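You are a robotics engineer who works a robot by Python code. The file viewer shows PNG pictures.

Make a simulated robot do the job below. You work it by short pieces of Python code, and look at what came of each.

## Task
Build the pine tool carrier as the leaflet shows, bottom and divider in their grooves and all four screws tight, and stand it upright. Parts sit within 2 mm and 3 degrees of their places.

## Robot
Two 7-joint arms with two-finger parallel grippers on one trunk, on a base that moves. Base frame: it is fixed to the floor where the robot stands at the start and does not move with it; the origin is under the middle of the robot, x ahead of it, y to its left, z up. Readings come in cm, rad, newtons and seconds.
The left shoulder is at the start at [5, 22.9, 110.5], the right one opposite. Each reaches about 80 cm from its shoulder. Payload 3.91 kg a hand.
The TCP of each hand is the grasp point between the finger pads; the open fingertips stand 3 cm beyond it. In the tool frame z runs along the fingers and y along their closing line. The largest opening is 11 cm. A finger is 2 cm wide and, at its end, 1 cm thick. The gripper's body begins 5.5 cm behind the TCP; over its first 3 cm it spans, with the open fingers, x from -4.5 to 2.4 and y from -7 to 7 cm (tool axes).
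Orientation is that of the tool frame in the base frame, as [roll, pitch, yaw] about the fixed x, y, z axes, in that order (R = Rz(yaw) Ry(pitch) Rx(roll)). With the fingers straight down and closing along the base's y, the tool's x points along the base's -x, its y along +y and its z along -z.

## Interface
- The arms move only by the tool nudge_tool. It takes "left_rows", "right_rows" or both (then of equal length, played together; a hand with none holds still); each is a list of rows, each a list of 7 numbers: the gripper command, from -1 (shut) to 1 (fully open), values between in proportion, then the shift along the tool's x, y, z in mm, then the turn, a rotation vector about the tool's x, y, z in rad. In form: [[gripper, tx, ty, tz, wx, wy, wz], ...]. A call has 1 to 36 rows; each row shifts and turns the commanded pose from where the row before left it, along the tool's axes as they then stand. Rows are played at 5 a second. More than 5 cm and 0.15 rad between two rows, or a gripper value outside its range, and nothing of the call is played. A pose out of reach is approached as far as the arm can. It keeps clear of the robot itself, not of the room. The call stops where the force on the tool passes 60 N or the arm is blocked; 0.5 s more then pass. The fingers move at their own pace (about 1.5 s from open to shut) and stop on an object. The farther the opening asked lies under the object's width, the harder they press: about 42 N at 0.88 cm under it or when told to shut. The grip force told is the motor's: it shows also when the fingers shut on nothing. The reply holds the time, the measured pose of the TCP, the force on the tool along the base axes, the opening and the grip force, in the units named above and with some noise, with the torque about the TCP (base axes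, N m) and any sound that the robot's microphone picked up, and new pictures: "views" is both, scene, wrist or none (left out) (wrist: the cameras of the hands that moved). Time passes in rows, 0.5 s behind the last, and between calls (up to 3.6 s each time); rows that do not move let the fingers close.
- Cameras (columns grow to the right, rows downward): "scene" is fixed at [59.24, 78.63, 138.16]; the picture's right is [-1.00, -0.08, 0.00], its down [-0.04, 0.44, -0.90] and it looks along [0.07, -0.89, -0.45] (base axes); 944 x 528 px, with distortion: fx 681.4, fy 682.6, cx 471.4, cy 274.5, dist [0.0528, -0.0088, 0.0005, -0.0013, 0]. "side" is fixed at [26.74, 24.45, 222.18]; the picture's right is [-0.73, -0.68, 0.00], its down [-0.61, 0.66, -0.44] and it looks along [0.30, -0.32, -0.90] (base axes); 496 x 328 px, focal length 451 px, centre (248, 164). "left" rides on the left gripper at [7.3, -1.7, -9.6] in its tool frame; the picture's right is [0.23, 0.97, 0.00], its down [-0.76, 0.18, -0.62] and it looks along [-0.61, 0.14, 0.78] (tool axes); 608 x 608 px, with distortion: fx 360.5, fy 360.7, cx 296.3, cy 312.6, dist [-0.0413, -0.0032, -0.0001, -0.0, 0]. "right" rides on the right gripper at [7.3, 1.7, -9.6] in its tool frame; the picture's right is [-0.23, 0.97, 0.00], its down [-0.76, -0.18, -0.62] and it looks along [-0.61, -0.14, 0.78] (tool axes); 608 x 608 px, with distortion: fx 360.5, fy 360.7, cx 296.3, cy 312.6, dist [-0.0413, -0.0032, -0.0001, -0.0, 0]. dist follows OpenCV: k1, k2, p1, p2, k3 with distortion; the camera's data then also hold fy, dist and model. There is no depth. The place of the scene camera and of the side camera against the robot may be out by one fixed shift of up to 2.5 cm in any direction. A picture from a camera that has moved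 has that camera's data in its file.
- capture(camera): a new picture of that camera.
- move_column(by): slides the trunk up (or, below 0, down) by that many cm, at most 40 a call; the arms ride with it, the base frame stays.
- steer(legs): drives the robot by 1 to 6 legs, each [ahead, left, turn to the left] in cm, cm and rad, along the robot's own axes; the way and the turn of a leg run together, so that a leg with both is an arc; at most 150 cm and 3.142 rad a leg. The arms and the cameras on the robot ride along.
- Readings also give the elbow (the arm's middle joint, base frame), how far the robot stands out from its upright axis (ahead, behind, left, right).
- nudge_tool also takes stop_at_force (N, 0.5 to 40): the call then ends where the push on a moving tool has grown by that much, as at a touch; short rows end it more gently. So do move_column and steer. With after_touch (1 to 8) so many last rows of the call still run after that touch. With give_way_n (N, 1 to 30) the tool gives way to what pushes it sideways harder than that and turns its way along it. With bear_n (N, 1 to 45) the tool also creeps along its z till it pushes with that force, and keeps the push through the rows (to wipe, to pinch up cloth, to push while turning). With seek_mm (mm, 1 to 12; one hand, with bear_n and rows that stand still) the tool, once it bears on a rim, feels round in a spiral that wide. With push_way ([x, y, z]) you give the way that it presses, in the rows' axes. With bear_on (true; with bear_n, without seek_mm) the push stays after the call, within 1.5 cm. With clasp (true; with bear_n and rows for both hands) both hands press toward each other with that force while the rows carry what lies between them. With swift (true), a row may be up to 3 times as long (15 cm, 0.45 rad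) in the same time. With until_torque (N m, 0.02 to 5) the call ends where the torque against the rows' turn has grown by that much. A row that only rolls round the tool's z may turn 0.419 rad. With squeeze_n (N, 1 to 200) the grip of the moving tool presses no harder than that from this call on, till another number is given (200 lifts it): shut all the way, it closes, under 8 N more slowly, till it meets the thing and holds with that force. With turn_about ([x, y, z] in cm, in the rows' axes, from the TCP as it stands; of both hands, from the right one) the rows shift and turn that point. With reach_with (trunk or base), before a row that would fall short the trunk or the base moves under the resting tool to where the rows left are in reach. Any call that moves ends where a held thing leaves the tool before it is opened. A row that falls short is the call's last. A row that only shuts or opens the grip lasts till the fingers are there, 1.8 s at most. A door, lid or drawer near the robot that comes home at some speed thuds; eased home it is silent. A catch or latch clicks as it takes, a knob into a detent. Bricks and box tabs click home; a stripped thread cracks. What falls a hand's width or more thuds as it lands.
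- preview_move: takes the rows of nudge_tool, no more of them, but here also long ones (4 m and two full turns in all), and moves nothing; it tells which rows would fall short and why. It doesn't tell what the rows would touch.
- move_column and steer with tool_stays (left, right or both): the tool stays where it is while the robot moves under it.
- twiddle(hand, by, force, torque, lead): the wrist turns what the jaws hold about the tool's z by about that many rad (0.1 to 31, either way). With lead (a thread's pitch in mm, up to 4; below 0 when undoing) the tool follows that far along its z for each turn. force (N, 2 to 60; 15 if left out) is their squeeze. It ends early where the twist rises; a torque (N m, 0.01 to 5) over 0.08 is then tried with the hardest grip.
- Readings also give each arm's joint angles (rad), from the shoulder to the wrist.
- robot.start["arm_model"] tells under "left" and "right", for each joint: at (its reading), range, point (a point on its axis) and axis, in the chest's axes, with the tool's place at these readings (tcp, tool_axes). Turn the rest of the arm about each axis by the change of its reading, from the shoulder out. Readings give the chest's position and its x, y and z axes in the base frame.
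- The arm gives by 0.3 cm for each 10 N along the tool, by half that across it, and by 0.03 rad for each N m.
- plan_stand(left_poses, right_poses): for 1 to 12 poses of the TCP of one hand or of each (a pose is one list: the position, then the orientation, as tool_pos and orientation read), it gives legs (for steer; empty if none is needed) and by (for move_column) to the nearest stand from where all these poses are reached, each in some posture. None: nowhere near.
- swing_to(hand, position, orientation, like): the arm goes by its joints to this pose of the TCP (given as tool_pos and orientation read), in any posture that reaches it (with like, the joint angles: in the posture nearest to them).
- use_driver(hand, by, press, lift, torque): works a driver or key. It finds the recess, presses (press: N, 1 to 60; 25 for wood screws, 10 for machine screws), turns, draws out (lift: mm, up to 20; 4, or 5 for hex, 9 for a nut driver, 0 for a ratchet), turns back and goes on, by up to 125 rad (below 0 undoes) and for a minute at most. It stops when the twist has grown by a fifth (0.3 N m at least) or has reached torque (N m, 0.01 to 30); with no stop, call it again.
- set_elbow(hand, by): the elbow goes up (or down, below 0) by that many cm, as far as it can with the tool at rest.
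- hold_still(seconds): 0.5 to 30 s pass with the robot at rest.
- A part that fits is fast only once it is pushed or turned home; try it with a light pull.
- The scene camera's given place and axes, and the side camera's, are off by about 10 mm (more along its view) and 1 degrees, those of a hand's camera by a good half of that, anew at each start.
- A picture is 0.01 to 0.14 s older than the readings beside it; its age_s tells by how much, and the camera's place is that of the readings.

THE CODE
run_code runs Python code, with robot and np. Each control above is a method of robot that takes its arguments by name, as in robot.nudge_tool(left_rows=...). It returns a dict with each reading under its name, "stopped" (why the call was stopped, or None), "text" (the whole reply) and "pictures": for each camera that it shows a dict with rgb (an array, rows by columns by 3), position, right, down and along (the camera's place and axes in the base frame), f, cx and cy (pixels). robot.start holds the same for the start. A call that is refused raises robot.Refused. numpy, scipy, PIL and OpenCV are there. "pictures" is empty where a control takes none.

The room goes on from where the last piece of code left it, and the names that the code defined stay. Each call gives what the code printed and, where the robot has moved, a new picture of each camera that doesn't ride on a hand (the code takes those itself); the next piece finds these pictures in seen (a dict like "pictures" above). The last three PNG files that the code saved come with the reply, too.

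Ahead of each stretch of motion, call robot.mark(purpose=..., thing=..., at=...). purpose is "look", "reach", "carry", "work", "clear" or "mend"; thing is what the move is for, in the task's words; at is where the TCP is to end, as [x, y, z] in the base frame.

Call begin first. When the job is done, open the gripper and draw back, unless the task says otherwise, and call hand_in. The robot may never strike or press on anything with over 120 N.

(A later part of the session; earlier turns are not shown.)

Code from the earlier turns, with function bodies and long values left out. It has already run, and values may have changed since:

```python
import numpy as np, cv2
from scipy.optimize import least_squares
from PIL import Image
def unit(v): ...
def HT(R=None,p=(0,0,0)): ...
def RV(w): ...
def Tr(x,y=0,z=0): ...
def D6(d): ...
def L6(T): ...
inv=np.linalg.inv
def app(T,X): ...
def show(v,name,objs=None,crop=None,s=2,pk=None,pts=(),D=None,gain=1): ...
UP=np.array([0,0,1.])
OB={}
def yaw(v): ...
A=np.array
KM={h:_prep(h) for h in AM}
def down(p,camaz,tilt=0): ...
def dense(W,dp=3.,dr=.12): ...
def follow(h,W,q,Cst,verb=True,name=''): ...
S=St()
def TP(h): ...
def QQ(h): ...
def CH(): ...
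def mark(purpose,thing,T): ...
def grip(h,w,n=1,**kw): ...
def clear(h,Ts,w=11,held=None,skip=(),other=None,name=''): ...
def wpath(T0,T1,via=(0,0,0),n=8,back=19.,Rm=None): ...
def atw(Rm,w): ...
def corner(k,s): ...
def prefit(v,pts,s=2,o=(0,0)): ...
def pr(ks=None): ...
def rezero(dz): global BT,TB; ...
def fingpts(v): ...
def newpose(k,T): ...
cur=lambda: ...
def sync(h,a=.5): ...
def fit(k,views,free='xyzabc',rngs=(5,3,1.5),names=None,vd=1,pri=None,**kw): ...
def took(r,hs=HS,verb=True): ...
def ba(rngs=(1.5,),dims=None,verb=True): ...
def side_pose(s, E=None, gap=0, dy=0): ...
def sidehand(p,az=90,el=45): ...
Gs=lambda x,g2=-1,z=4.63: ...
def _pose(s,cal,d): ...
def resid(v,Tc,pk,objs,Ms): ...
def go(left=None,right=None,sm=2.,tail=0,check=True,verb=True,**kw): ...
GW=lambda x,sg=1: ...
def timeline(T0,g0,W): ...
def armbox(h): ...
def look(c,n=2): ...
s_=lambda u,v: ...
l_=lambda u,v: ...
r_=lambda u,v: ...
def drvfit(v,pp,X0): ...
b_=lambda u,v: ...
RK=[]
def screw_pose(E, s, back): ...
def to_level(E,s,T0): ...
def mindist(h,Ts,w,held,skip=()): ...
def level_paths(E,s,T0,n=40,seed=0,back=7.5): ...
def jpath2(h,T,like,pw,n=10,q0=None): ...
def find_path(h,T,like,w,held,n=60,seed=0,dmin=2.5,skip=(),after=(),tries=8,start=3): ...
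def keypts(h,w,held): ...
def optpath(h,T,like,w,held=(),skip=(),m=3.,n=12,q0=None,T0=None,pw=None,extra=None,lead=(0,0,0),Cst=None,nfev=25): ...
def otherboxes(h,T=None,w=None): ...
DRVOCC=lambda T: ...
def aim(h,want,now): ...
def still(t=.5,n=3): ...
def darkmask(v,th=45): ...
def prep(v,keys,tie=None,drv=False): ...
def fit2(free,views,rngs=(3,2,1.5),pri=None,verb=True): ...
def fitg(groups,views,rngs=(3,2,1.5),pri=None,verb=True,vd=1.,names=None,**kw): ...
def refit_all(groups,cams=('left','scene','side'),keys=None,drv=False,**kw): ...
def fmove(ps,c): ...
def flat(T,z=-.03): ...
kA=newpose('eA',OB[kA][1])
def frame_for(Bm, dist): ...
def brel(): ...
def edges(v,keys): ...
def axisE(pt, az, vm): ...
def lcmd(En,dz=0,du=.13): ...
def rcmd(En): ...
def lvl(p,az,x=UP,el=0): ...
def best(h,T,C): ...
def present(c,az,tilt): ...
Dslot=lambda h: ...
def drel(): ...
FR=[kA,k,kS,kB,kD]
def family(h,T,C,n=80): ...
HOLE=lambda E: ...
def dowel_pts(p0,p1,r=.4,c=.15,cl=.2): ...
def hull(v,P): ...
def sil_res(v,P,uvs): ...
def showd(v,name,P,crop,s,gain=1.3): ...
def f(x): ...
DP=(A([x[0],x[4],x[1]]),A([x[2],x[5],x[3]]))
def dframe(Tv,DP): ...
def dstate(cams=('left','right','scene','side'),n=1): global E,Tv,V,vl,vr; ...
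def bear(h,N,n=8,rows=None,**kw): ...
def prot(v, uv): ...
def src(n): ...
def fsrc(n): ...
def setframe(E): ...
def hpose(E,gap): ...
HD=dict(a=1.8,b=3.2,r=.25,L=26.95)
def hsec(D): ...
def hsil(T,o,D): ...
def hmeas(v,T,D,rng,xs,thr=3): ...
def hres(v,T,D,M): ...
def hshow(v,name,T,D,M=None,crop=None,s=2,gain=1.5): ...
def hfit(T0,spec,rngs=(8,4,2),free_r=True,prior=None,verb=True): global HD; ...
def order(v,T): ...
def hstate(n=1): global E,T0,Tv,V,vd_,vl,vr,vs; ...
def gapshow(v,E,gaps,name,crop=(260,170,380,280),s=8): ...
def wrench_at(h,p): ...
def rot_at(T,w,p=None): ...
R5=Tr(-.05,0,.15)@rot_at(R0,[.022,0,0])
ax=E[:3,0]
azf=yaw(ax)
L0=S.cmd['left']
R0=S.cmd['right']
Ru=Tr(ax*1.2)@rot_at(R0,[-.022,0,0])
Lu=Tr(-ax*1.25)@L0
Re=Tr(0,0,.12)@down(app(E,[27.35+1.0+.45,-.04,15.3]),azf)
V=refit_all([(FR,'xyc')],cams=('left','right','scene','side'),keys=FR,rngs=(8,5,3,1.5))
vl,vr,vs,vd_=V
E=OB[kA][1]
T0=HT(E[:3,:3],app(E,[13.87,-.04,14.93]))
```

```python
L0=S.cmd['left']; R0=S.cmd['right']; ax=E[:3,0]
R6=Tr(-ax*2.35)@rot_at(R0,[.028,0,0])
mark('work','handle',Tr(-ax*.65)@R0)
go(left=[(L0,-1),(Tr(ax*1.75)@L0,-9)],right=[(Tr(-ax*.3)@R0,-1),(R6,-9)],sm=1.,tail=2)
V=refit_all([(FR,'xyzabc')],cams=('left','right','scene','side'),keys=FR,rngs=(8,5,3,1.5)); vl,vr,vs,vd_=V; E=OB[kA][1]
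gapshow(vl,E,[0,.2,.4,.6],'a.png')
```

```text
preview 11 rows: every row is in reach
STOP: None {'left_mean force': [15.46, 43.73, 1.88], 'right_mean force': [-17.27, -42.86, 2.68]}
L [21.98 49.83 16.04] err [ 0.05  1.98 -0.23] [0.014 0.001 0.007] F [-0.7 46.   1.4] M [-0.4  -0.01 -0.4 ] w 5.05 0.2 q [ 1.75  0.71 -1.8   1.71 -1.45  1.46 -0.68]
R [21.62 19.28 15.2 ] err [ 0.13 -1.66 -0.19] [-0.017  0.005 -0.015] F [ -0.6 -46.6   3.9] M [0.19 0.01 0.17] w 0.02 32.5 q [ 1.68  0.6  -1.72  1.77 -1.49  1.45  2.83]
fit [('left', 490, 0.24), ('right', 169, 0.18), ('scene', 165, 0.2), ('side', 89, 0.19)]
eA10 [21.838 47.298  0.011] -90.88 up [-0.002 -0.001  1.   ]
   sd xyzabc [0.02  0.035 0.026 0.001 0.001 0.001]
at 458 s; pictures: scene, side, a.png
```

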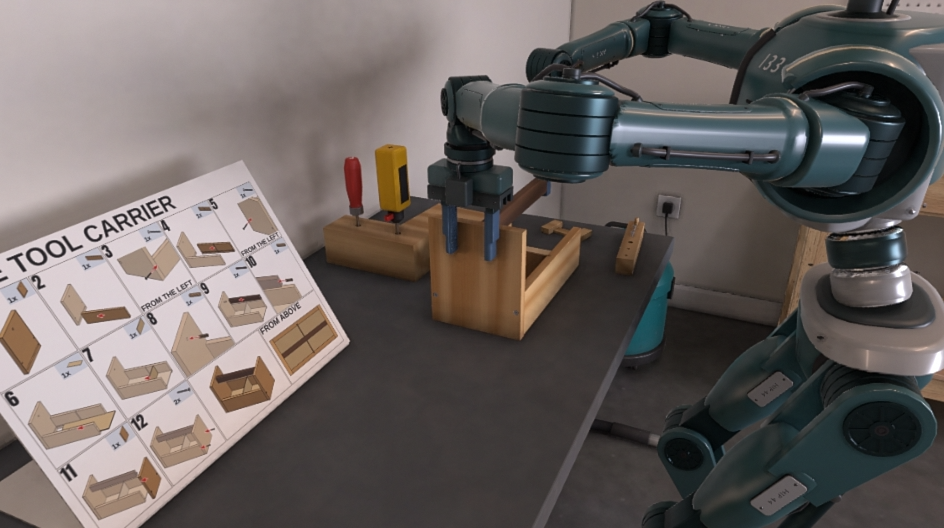

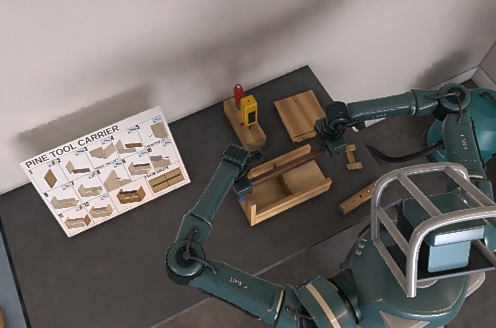

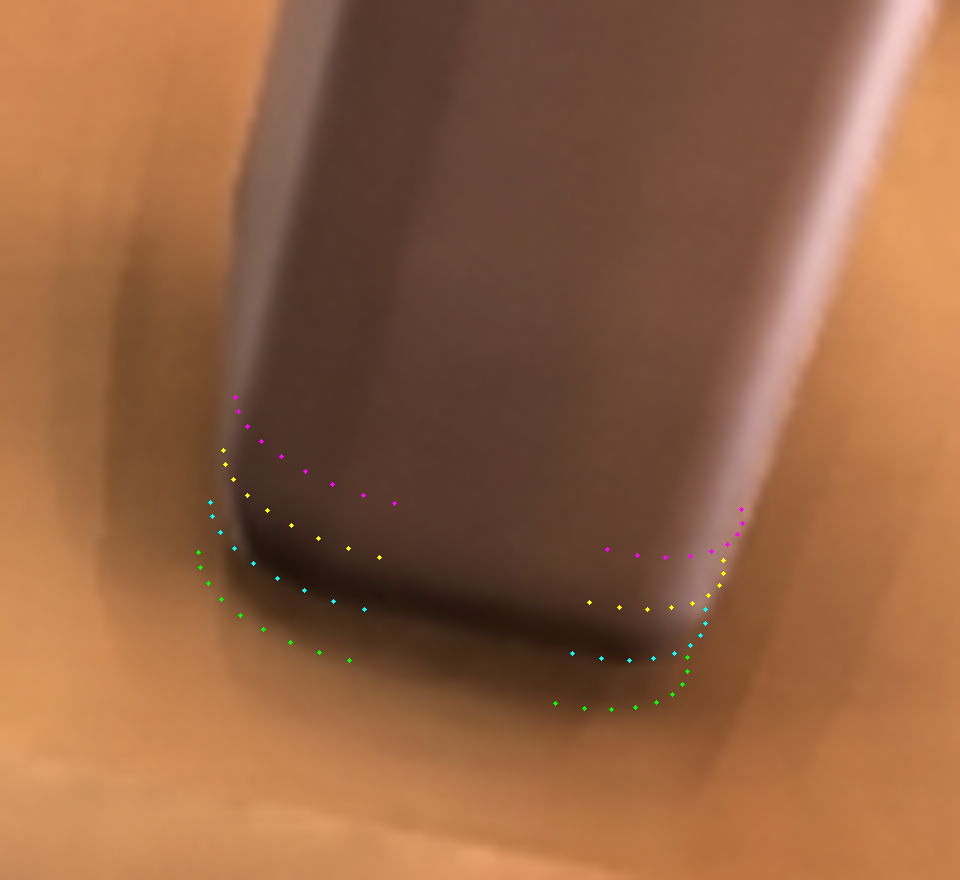

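```python
L0=S.cmd['left']; R0=S.cmd['right']
go(left=[(Tr(ax*.35+UP*.1)@L0,-5)],right=[(Tr(-ax*.1+UP*.25)@R0,-2),(Tr(-ax*.42+UP*.25)@R0,-3)],sm=1.,tail=2)
V=refit_all([(FR,'xyzabc')],cams=('left','right','scene','side'),keys=FR,rngs=(8,5,3,1.5)); vl,vr,vs,vd_=V; E=OB[kA][1]
gapshow(vl,E,[0,.2,.4,.6],'a.png')
```

```text
preview 6 rows: every row is in reach
STOP: None {'left_mean force': [20.06, 55.2, 2.48], 'right_mean force': [-21.08, -53.16, 1.12]}
L [21.97 49.8  16.05] err [ 0.04  2.31 -0.32] [0.014 0.003 0.01 ] F [ 0.3 58.4  3.4] M [-0.56 -0.02 -0.45] w 5.05 0.3 q [ 1.75  0.71 -1.8   1.71 -1.46  1.46 -0.68]
R [21.65 19.28 15.27] err [ 0.14 -2.08 -0.37] [-0.025  0.008 -0.021] F [ -0.7 -57.    0.5] M [ 0.19 -0.07  0.2 ] w 0.02 32.2 q [ 1.68  0.59 -1.72  1.76 -1.49  1.46  2.83]
fit [('left', 486, 0.26), ('right', 171, 0.23), ('scene', 163, 0.18), ('side', 90, 0.15)]
eA10 [21.838 47.279  0.007] -90.79 up [-0.002 -0.002  1.   ]
   sd xyzabc [0.02  0.035 0.026 0.001 0.001 0.001]
at 459 s; pictures: scene, side, a.png
```

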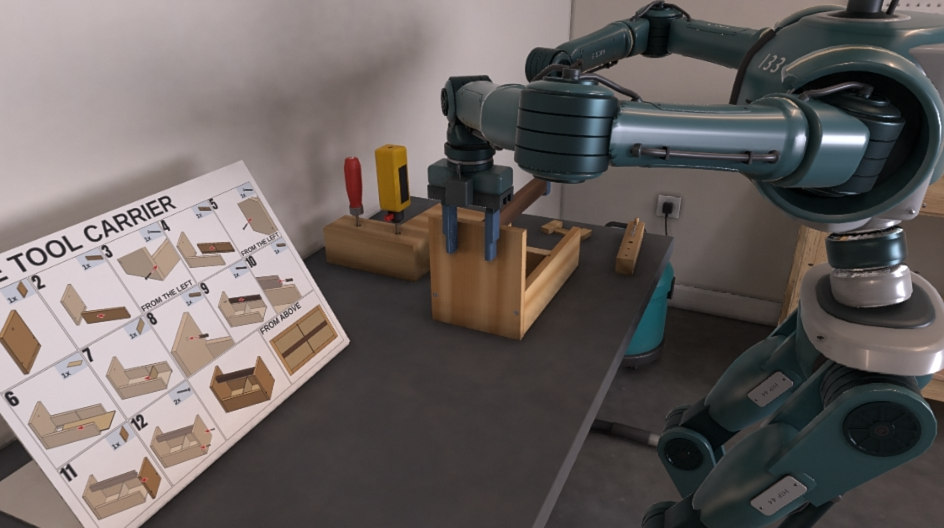

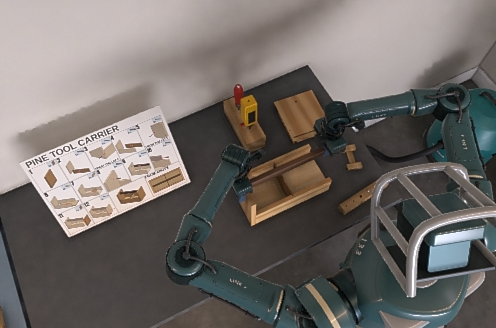

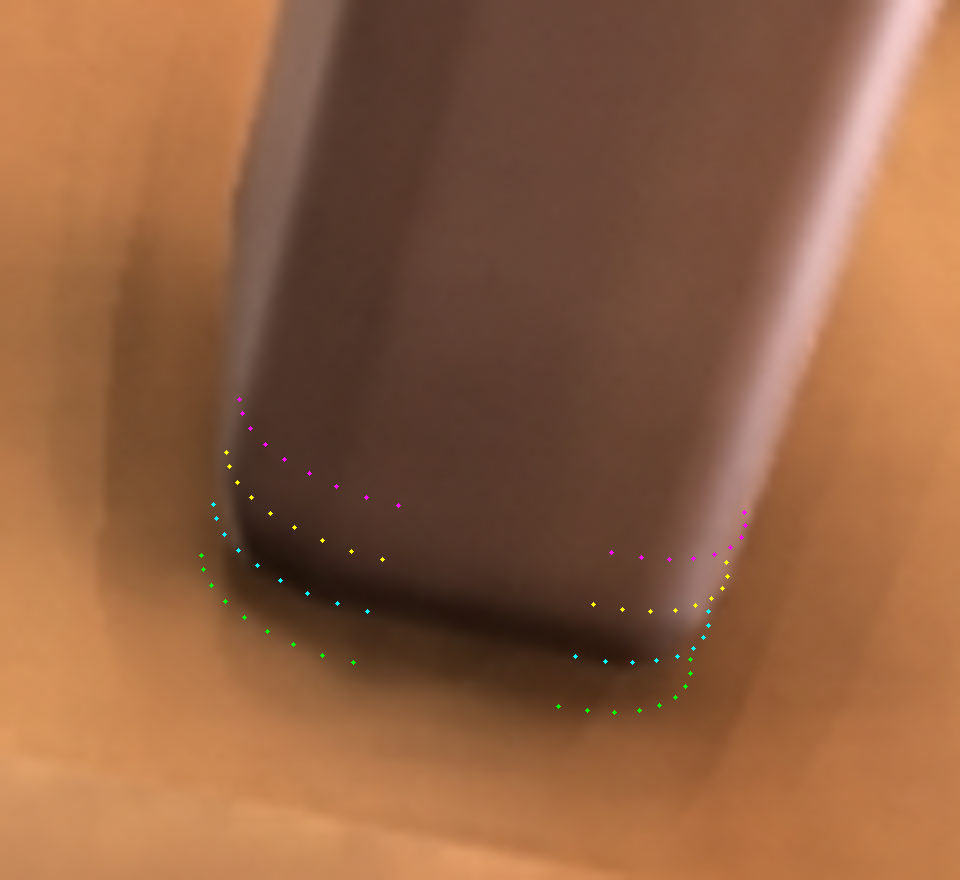

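```python
print('finger edge in E',np.round(app(inv(E)@TP('right'),[-1,0,.4]),2))
E=flat(E); setframe(E); ax=E[:3,0]; azf=yaw(ax); OB['han']=('handle',HT(E[:3,:3],app(E,[13.47,-.04,14.93])))
print(np.round(RK,2), DP)
Dp=down([7.25,4.3,6.38],5.8); Dh=Tr(0,0,3.2)@Dp
R0=S.cmd['right']; Ru=Tr(ax*2.1-UP*.2)@rot_at(R0,[-.028,0,0]); Rv=Tr(ax*1.5)@Ru
Di=lvl(app(E,[26.95+5.04+.6,-.04,14.93]),azf+180,x=E[:3,1])
W=[Ru,Rv]+wpath(Rv,Dh,via=(0,0,2),n=6)+[Dp]
P1=Tr(0,0,3)@Dp; W2=[P1]+wpath(P1,Di,via=(-2,-3,4))
Q=follow('right',[R0]+W,QQ('right'),CH()); Q=follow('right',[Dp]+W2+[Di@Tr(0,0,4)],Q[-1],CH())
clear('right',dense([Rv]+W[2:]),w=2); clear('right',dense(W2),w=.8,held=(np.eye(4),A([-.4,-.4,2]),A([.4,.4,5.1])))
for T in W2: print(np.round(app(T,[0,0,5]),1))
print(KM['right']['lim'])
```

```text
finger edge in E [26.97  0.18 14.93]
[[ 5.7  19.18  3.96]
 [ 6.   16.21  3.97]
 [ 6.35 13.26  4.37]
 [ 6.63 10.25  3.98]
 [ 6.94  7.25  3.94]] (array([-0.064, -0.022,  2.041]), array([-0.12 , -0.041,  5.041]))
 right err 0.000 jump 0.11 marg [0.87 0.78 0.3  0.12 0.99 0.58 0.28] q [ 1.41  1.25 -1.78  2.36 -1.87  1.35  1.12] elbow [ -5. -22.  32.]
 right err 0.000 jump 0.14 marg [1.53 1.17 0.81 0.12 0.99 0.58 1.88] q [ 0.85  0.98 -1.23  1.66 -0.2   0.86 -0.32] elbow [ -2. -18.  23.]
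clear right  [('fing', 'rack', -1.3, 20), ('fing', 'han', 1.6, 0), ('fing', 'table', 3.4, 20), ('body', 'han', 4.2, 7)]
clear right  [('held', 'rack', -0.4, 0), ('held', 'han', 0.6, 16), ('fing', 'rack', 1.7, 0), ('fing', 'han', 2.7, 16), ('held', 'table', 4.3, 0)]
[7.2 4.3 4.4]
[7.9 6.6 4.9]
[8.9 9.1 5.8]
[10.2 11.6  7.1]
[11.8 14.   8.7]
[13.8 16.1 10.4]
[16.  17.8 12.1]
[18.6 19.  13.7]
[21.4 19.7 14.9]
[[-1.152  2.967]
 [-0.401  2.566]
 [-2.566  2.566]
 [ 0.035  2.513]
 [-2.862  2.862]
 [-2.007  2.007]
 [-3.002  3.002]]
at 459 s; pictures: none, as the robot has not moved
```

```python
L0=S.cmd['left']; Lu=Tr(-ax*2.25-UP*.1)@L0
mark('clear','handle',Ru)
go(left=[(Lu,-5)],right=[(Ru,-5)],sm=1.)
mark('reach','dowel',Dh)
go(right=[(Rv,2.)]+[(T,4.,2.0) for T in wpath(Rv,Dh,via=(0,0,2),n=6)],squeeze_n=200)
still(.5,2)
vr=look('right',3); print(vr.d)
P=dowel_pts(A([7.25,4.3,4.36]),A([7.25,4.3,3.0])); c=vr.proj(A([7.25,4.3,4.]))[0]
show(vr,'a.png',s=1.5,pts=[A([7.25,4.3,4.36]),RK[3],RK[4]]); showd(vr,'b.png',P,tuple(int(x) for x in (c[0]-50,c[1]-50,c[0]+50,c[1]+50)),8)
```

```text
preview 6 rows: every row is in reach
L [22.05 49.79 16.19] err [ 0.09  0.04 -0.08] [0.002 0.003 0.004] F [ 1.3  3.5 -1.3] M [-0.    0.03  0.03] w 5.05 0.1 q [ 1.75  0.72 -1.8   1.71 -1.45  1.45 -0.69]
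R [21.53 19.2  15.37] err [ 0.05 -0.06 -0.07] [ 0.005  0.    -0.01 ] F [ 1.5 -5.   0.5] M [-0.03  0.04  0.02] w 0.02 32.3 q [ 1.68  0.6  -1.73  1.78 -1.49  1.46  2.83]
preview 16 rows: every row is in reach
R [7.08 4.47 9.42] err [-0.17  0.17 -0.16] [ 0.007 -0.    -0.001] F [ 1.1  0.8 -0.1] M [ 0.   -0.04  0.  ] w 2.02 0.1 q [ 1.61  1.26 -1.88  2.4  -1.77  1.37  1.13]
{'left': array([-0.1,  1.3, -0.2]), 'right': array([ 0.1, -0.1, -0.1])}
[0. 0. 0. 0. 0. 0.]
at 465 s; pictures: scene, side, a.png, b.png
```

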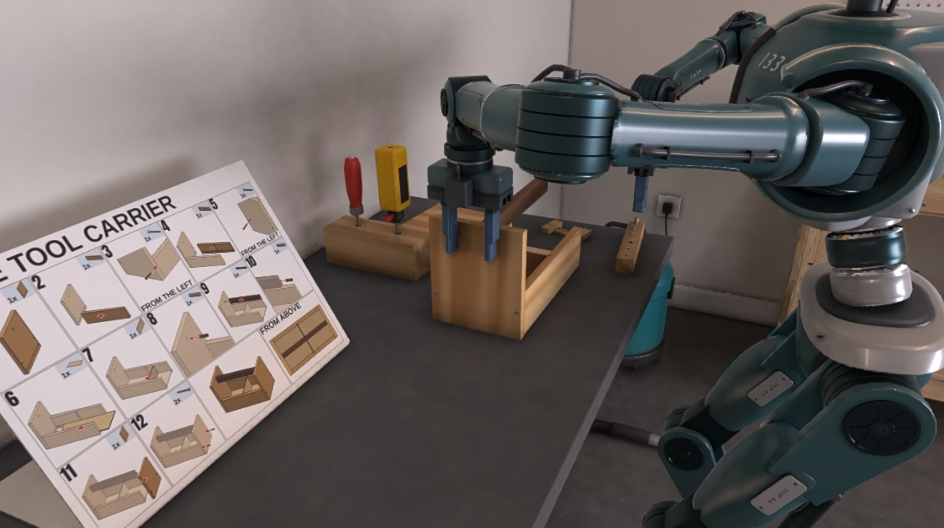

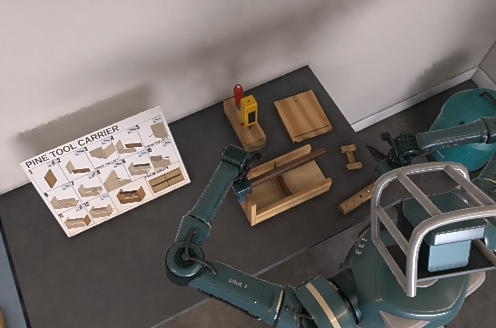

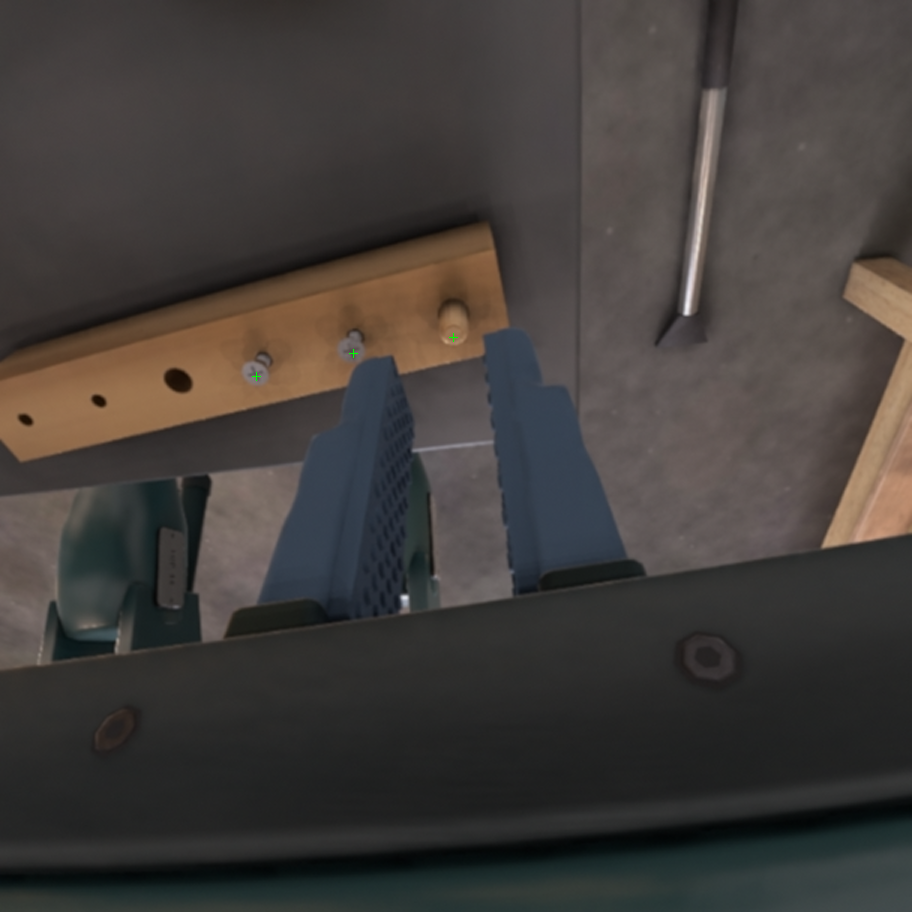

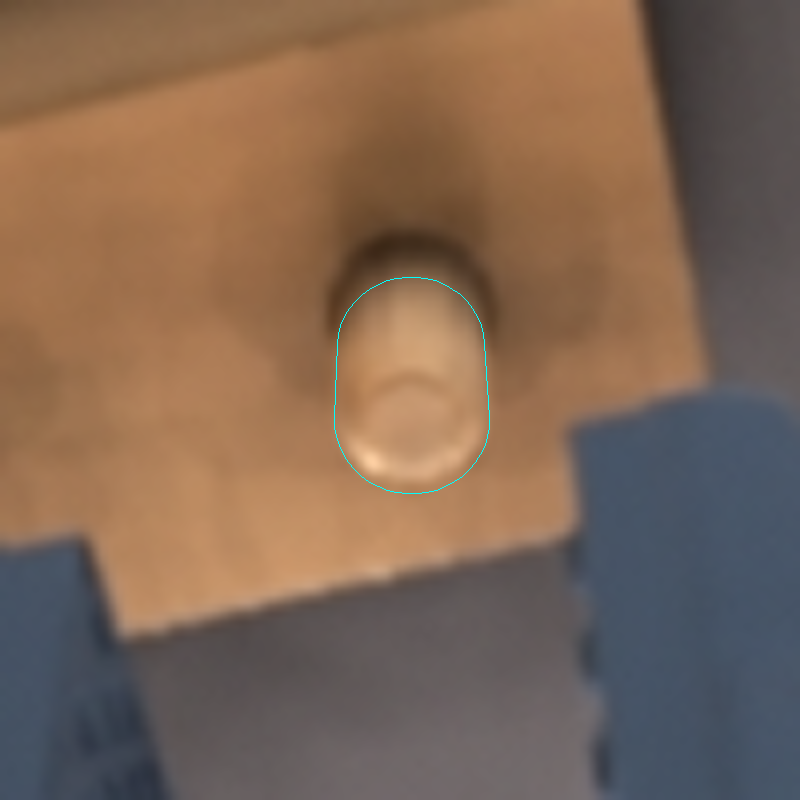

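```python
Dp=down([7.40,4.17,6.42],5.8)
mark('reach','dowel',Dp)
go(right=[(Dp,1.2)],stop_at_force=4)
grip('right',0,squeeze_n=200)
vr=look('right',2); show(vr,'a.png',crop=(200,180,420,400),s=4)
```

```text
preview 5 rows: every row is in reach
R [7.36 4.34 6.23] err [-0.04  0.17 -0.19] [ 0.007 -0.    -0.003] F [0.3 0.2 0.1] M [-0.01 -0.01  0.  ] w 2.02 0.1 q [ 1.52  1.24 -1.92  2.35 -1.87  1.3   1.13]
STOP: None {'left_mean force': [0.47, 1.06, 0.1], 'right_mean force': [0.02, 0.28, 0.08]}
R [7.36 4.35 6.23] err [-0.04  0.18 -0.19] [ 0.007 -0.    -0.003] F [ 0.6 -0.3  0. ] M [0.01 0.04 0.04] w 0.59 42.0 q [ 1.52  1.24 -1.92  2.35 -1.87  1.3   1.13]
at 468 s; pictures: scene, side, a.png
```

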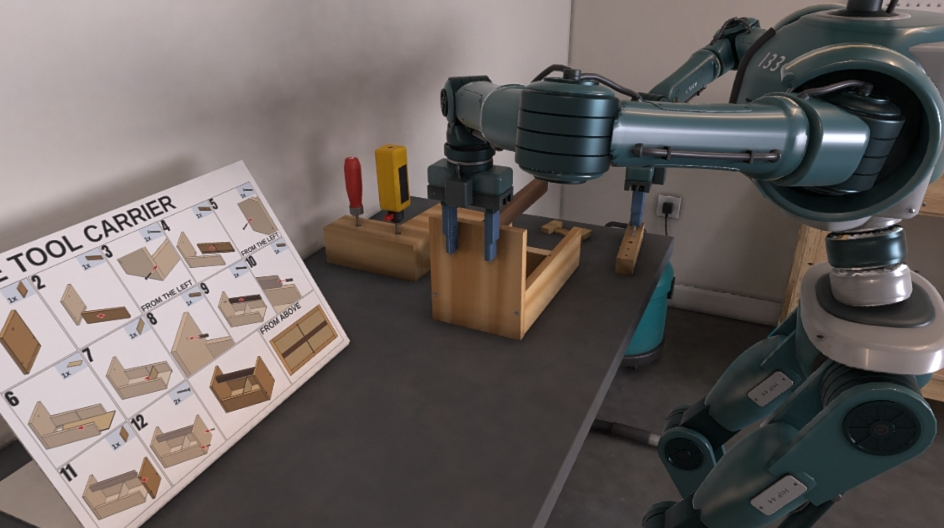

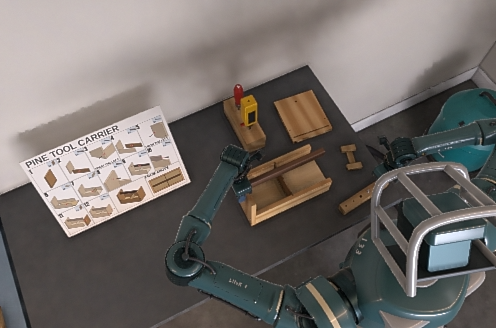

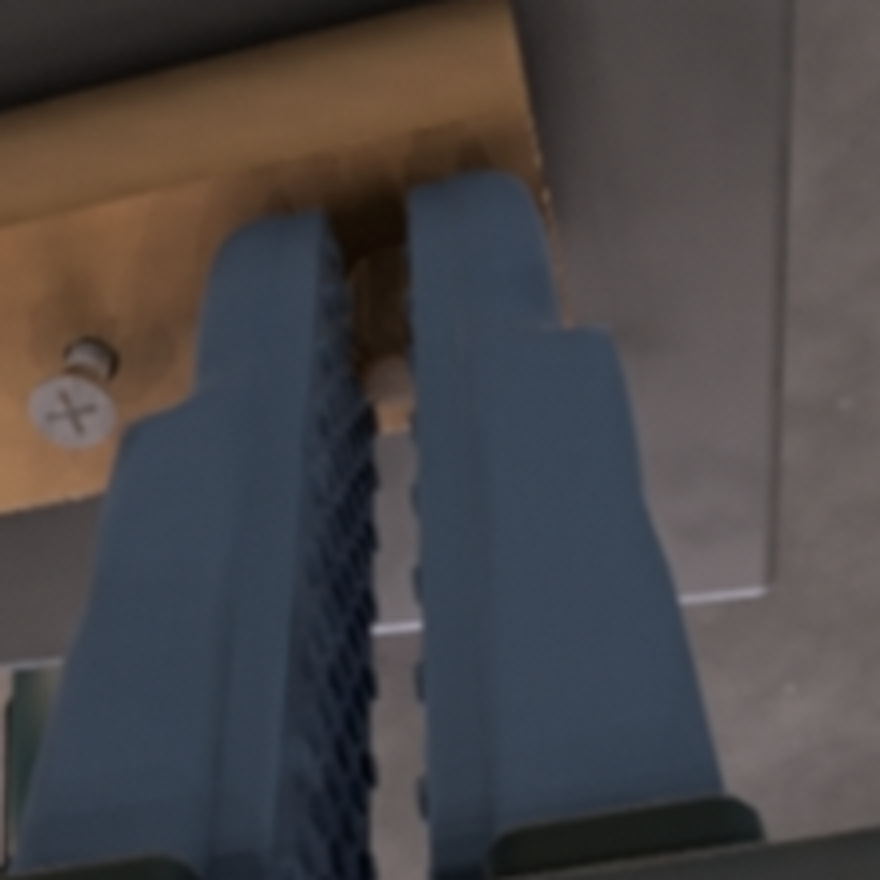

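```python
R0=S.cmd['right']; P1=Tr(0,0,3.8)@R0
Di=lvl(app(E,[26.95+5.0+1.5,-.04,14.9]),azf+180,x=E[:3,1])
mark('carry','dowel',Di)
W=[(Tr(0,0,2.2)@R0,1.2),(P1,2.5)]+wpath(P1,Di,via=(-2,-3,4)); W[-1]=(W[-1],2.2)
go(right=W)
still(.5,2)
V=refit_all([(FR,'xyc')],cams=('left','right','scene','side'),keys=FR,rngs=(8,5,3,1.5)); vl,vr,vs,vd_=V; E=OB[kA][1]; Tv=vr.tool@D6(vr.d); print(vr.d)
T0=HT(E[:3,:3],app(E,[13.47,-.04,14.93]))
hshow(vr,'a.png',T0,HD,s=1.5,gain=1.1)
P=dowel_pts(app(Tv,[0,0,2.0]),app(Tv,[0,0,5.0])); showd(vr,'b.png',P,(220,150,400,330),5)
hshow(vs,'c.png',T0,HD,crop=(470,140,600,250),s=8)
```

```text
preview 17 rows: every row is in reach
R [21.23 13.91 14.87] err [-0.1   0.08 -0.  ] [ 0.007  0.001 -0.005] F [ 0.7 -0.3  1.2] M [-0.02 -0.02  0.05] w 0.59 42.1 q [ 1.05  1.1  -1.52  1.62  0.03  0.97 -0.49]
{'left': array([-0.2,  1.3,  0.3]), 'right': array([0.1, 0. , 0.3])}
fit [('left', 516, 0.29), ('right', 292, 0.21), ('scene', 164, 0.23), ('side', 89, 0.17)]
eA10 [21.803 47.188 -0.03 ] -90.97 up [0. 0. 1.]
   sd xyc [0.015 0.027 0.001]
[ 0.065 -0.108 -0.042  0.    -0.     0.001]
at 473 s; pictures: scene, side, a.png, b.png, c.png
```

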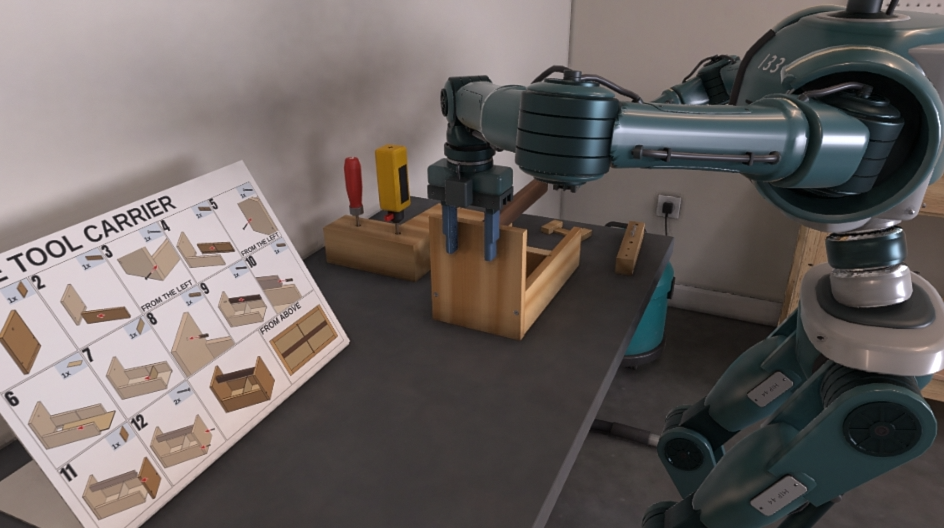

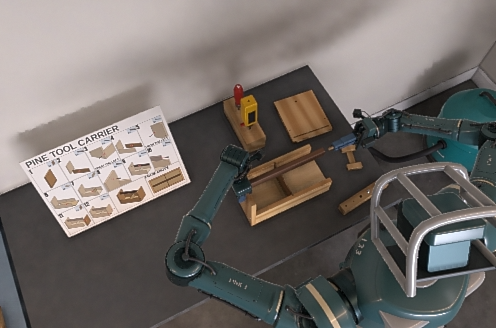

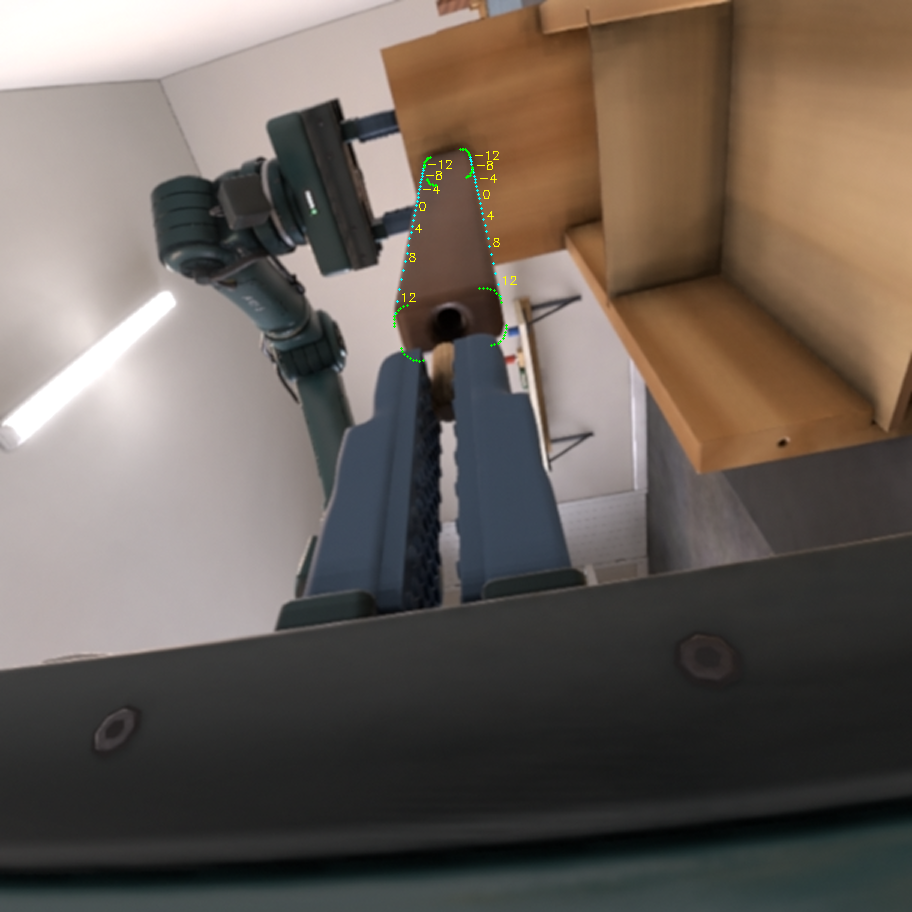

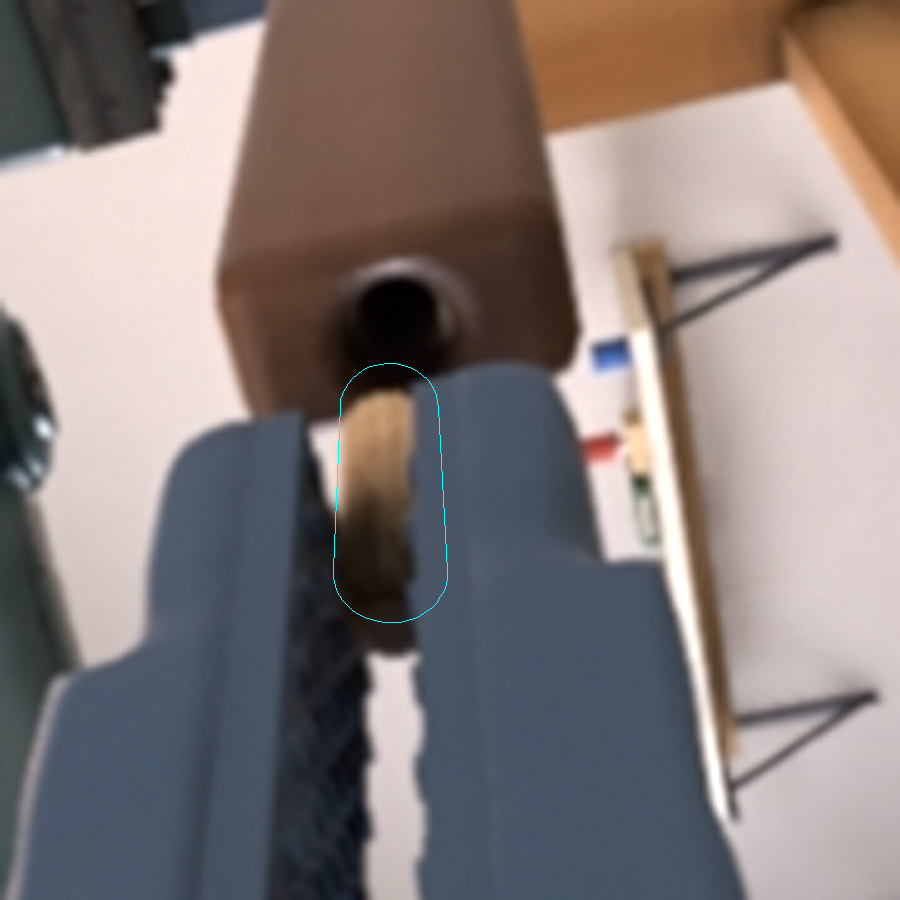

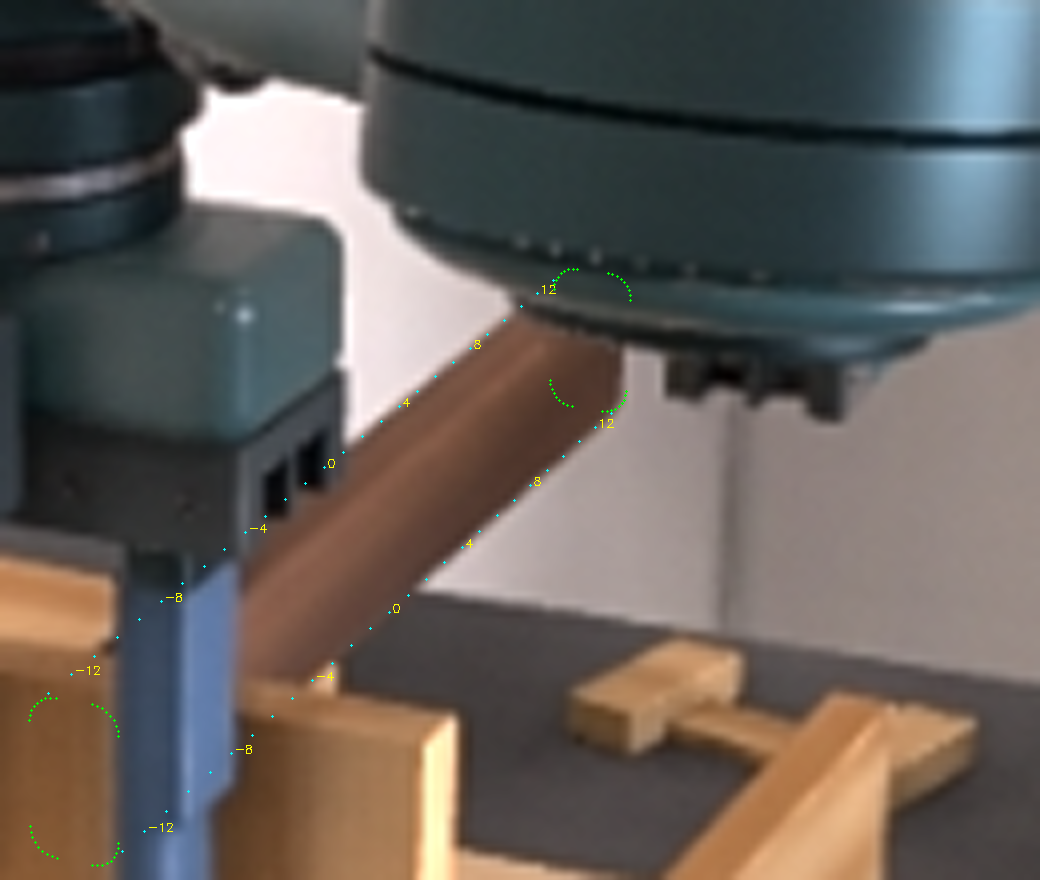

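```python
spec=[(vl,[(-12.8,-8.5),(-12.8,-8.5)],1,1),(vr,[(5,12.5),(5,12.5)],.6,1),(vs,[(0,11),(0,9)],.35,.7),(vd_,[(-9,12),(-9,12)],.3,.6)]
Th,Ms_=hfit(T0,spec,rngs=(5,4,4),free_r=False)
print('in E',np.round(L6(inv(E)@Th),3),'ends',np.round(app(inv(E)@Th,[-13.47,0,0]),3),np.round(app(inv(E)@Th,[13.47,0,0]),3))
crop=(220,150,400,330)
uv=lambda x,y:(A([x,y])+.5)/5-.5+crop[:2]
uvs=[uv(385,388),uv(360,396),uv(343,420),uv(339,470),uv(390,655),uv(365,648),uv(410,650)]
def fD(x): 
    p0=A([x[0],x[1],1.95]); p1=p0+3*unit(A([x[2],0,1.])); return np.r_[sil_res(vr,dowel_pts(app(Tv,p0),app(Tv,p1)),uvs),x[2]/.01*.3,x[1]/.03*.3]
so=least_squares(fD,[-.2,0,0],diff_step=None,x_scale=.05,method='lm') if 0 else None
from scipy.optimize import minimize
so=minimize(lambda x:np.sum(np.square(fD(x))),[-.2,0.01,0.005],method='Nelder-Mead'); x=so.x; print(x,np.round(fD(x),2))
p0=A([x[0],x[1],1.95]); DP=(p0,p0+3*unit(A([x[2],0,1.])))
a=show(vr,None,crop=(260,180,340,290),s=9,gain=1.8); f_=lambda U:((U-A([260,180])+.5)*9-.5).round().astype(np.int32)
cv2.polylines(a,[f_(hull(vr,dowel_pts(app(Tv,DP[0]),app(Tv,DP[1])))[:,0])],True,(0,255,255),1)
t=np.linspace(0,2*np.pi,40)
for xx,rr,col in((13.47,.55,(0,255,0)),(13.2,.4,(255,255,0))): cv2.polylines(a,[f_(vr.proj(app(Th,np.c_[np.full(40,xx),rr*np.cos(t),rr*np.sin(t)])))],True,col,1)
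Image.fromarray(a).save('a.png')
print('tip in handle',np.round(app(inv(Th)@Tv,DP[1]),3),'rear',np.round(app(inv(Th)@Tv,DP[0]),3))
show(vd_,'b.png',crop=(300,125,370,175),s=14,pts=[app(Tv,DP[1]),app(Tv,[0,0,3.]),app(Th,[13.47,0,0])],gain=1.5)
```

```text
r 0.537 sd [0.009 0.011 0.001 0.001 0.001] [('left', 120, 0.24), ('right', 120, 0.16), ('scene', 115, 0.28), ('side', 104, 0.22)]
in E [13.47  -0.006 14.973  0.     0.001  0.001] ends [ 0.    -0.017 14.985] [26.94   0.004 14.961]
[-0.234 -0.04   0.016] [-0.13 -0.23  0.11 -0.03 -0.37 -0.08  0.12  0.48 -0.4 ]
tip in handle [14.89  -0.153  0.103] rear [17.89  -0.203  0.094]
at 473 s; pictures: a.png, b.png
```

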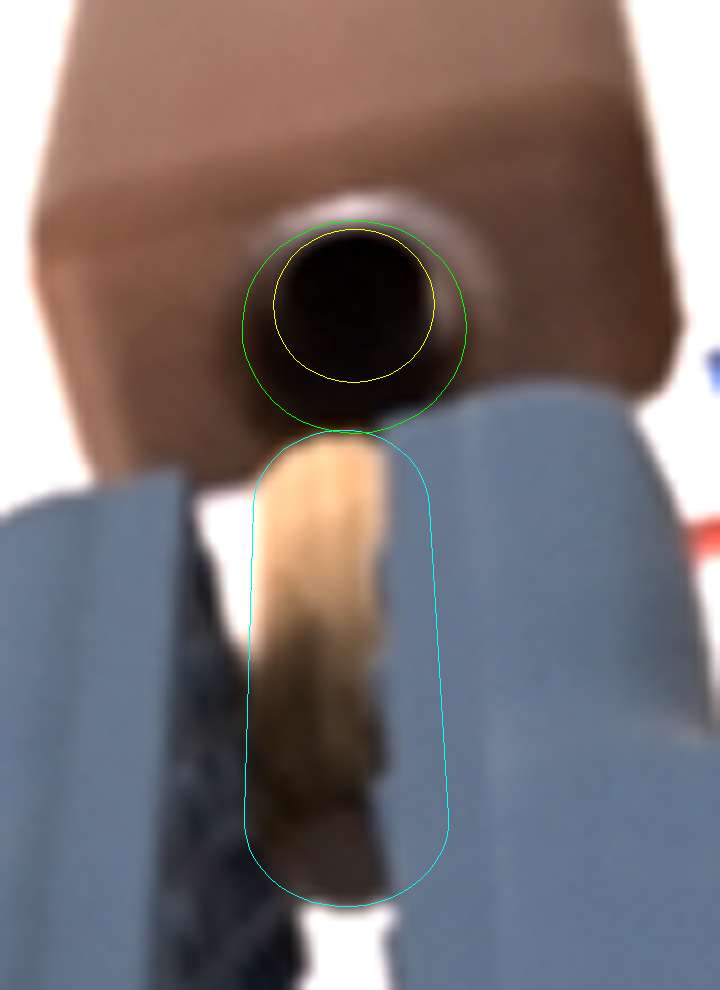

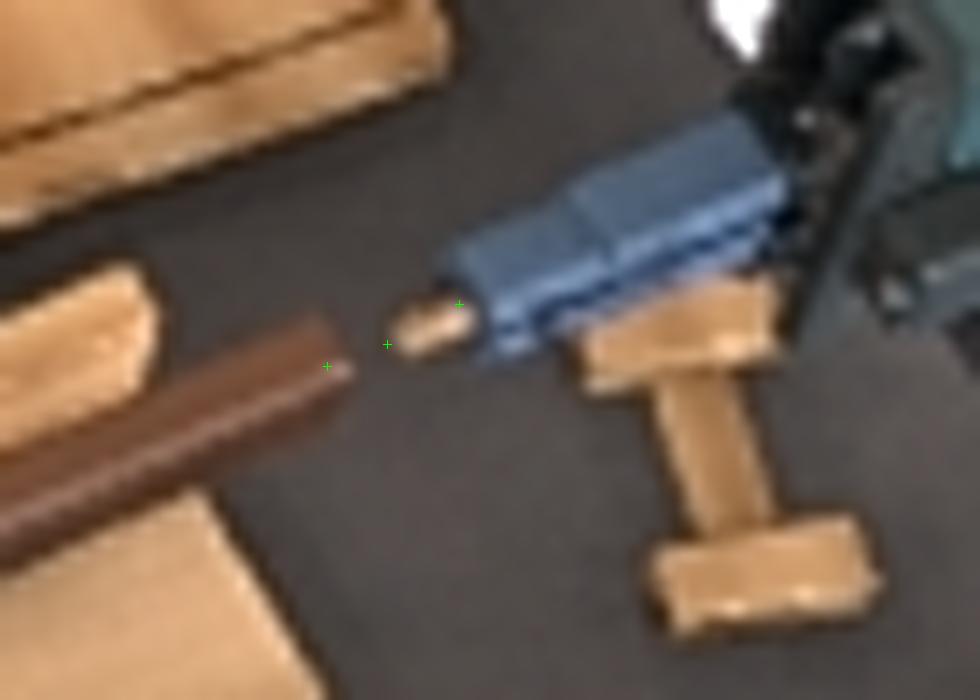

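```python
DP=(A([-.17,-.04,1.83]),A([-.13,-.04,4.83])); ThE=inv(E)@Th; ax=E[:3,0]
R0=S.cmd['right']; R1=Tr(E[:3,:3]@A([-1.35,.11,-.1]))@R0
mark('carry','dowel',R1)
go(right=[(R1,.6)],stop_at_force=4,sm=1.)
def d2state():
    global V,vl,vr,vs,vd_,Tv,E,Th
    still(.5,1); V=refit_all([(FR,'xyc')],cams=('left','right','scene','side'),keys=FR,rngs=(8,5,3,1.5),verb=False); vl,vr,vs,vd_=V; E=OB[kA][1]; pr([kA]); Tv=vr.tool@D6(vr.d); Th=E@ThE
    print('tip in handle',np.round(app(inv(Th)@Tv,DP[1])-[13.47,0,0],3),'rear',np.round(app(inv(Th)@Tv,DP[0])-[13.47,0,0],3))
    a=show(vr,None,crop=(260,180,340,290),s=9,gain=1.8); f_=lambda U:((U-A([260,180])+.5)*9-.5).round().astype(np.int32)
    cv2.polylines(a,[f_(hull(vr,dowel_pts(app(Tv,DP[0]),app(Tv,DP[1])))[:,0])],True,(0,255,255),1); t=np.linspace(0,2*np.pi,40)
    for xx,rr,col in((13.47,.55,(0,255,0)),(13.2,.4,(255,255,0))): cv2.polylines(a,[f_(vr.proj(app(Th,np.c_[np.full(40,xx),rr*np.cos(t),rr*np.sin(t)])))],True,col,1)
    Image.fromarray(a).save('a.png')
    show(vd_,'b.png',crop=(300,125,370,175),s=14,pts=[app(Tv,DP[1]),app(Tv,[0,0,3.]),app(Th,[13.47,0,0])],gain=1.5)
d2state()
```

```text
preview 4 rows: every row is in reach
R [21.41 15.27 14.67] err [-0.06  0.09 -0.1 ] [ 0.004  0.001 -0.003] F [-0.1  0.2 -0.1] M [-0.   -0.05  0.01] w 0.59 42.3 q [ 1.04  1.07 -1.52  1.63  0.02  0.94 -0.49]
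{'left': array([0.5, 0.6, 0.6]), 'right': array([-0. , -0.3, -0. ])}
eA10 [21.802 47.194 -0.03 ] -90.93 up [0. 0. 1.]
tip in handle [ 0.217 -0.03  -0.097] rear [ 3.217 -0.073 -0.106]
at 475 s; pictures: scene, side, a.png, b.png
```

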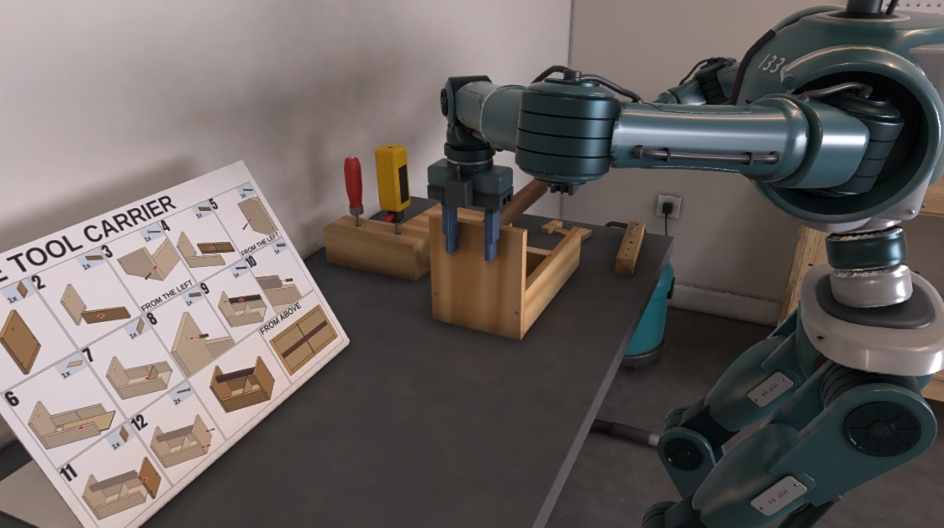

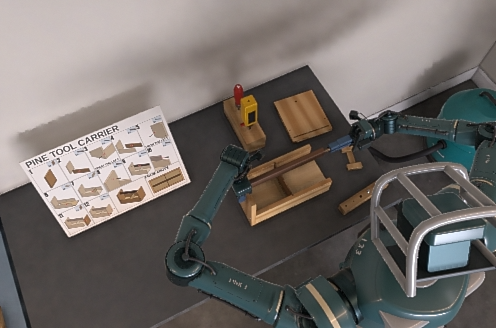

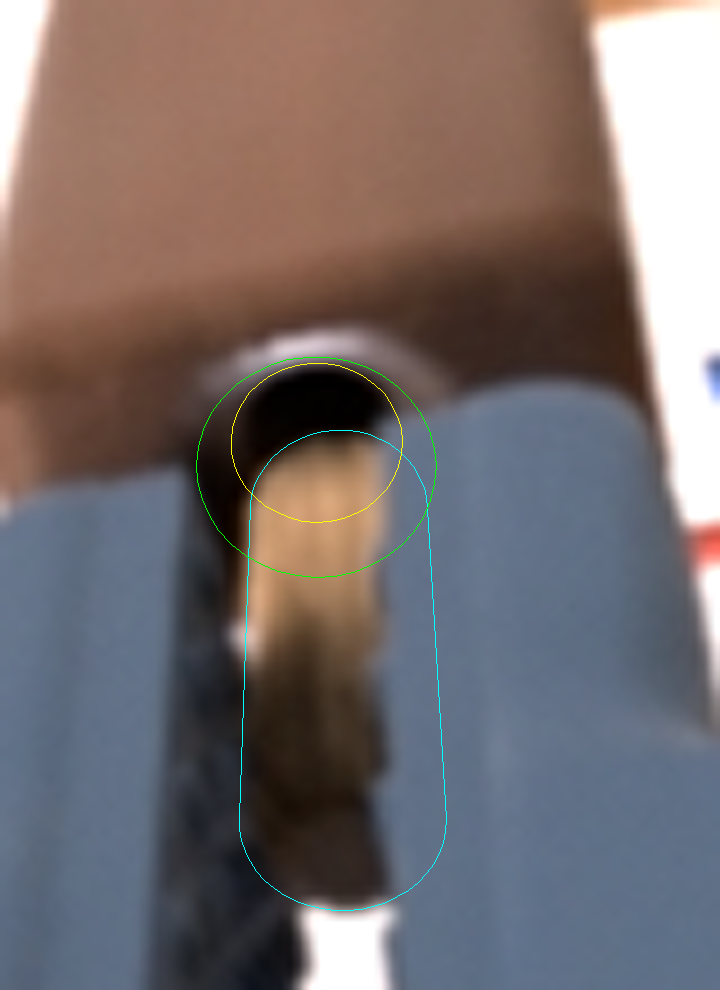

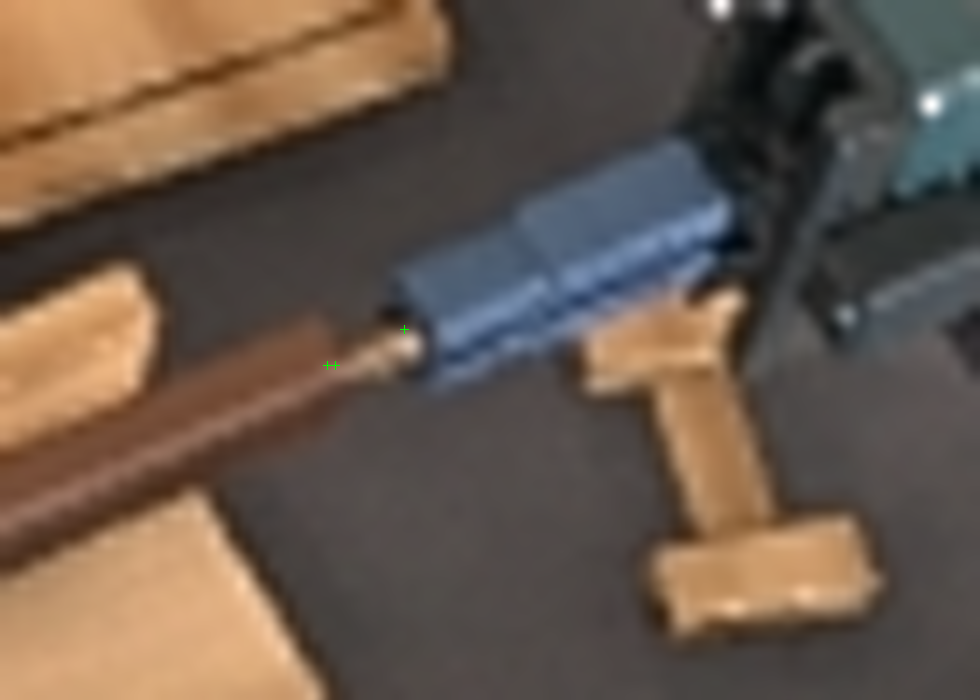

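```python
R0=S.cmd['right']; L0=S.cmd['left']; R1=Tr(E[:3,:3]@A([-.1,.04,.12]))@R0
mark('work','dowel',Tr(-ax*1.5)@R1)
go(right=[(R1,-1.5),(Tr(-ax*.8)@R1,-4),(Tr(-ax*2.1)@R1,-6)],left=[(L0,-4.5),(Tr(ax*.85)@L0,-7)],stop_at_force=23,sm=1.)
d2state()
```

```text
preview 13 rows: every row is in reach
L [21.93 49.7  16.22] err [-0.01  0.8  -0.05] [0.009 0.002 0.009] F [-0.9 22.5  3.5] M [-0.19 -0.01 -0.07] w 5.05 0.4 q [ 1.75  0.71 -1.8   1.71 -1.46  1.45 -0.68]
R [21.48 16.66 14.83] err [-0.07 -0.72 -0.06] [ 0.003 -0.    -0.007] F [ -0.8 -20.8   1.2] M [ 0.05 -0.02  0.08] w 0.59 41.9 q [ 1.06  1.04 -1.53  1.64  0.03  0.9  -0.5 ]
{'left': array([-0.9, 22.5,  3. ]), 'right': array([ -1.8, -20.4,   1.9])}
eA10 [21.815 47.186 -0.03 ] -90.85 up [0. 0. 1.]
tip in handle [-1.14   0.099 -0.056] rear [ 1.86   0.037 -0.058]
at 478 s; pictures: scene, side, a.png, b.png
```

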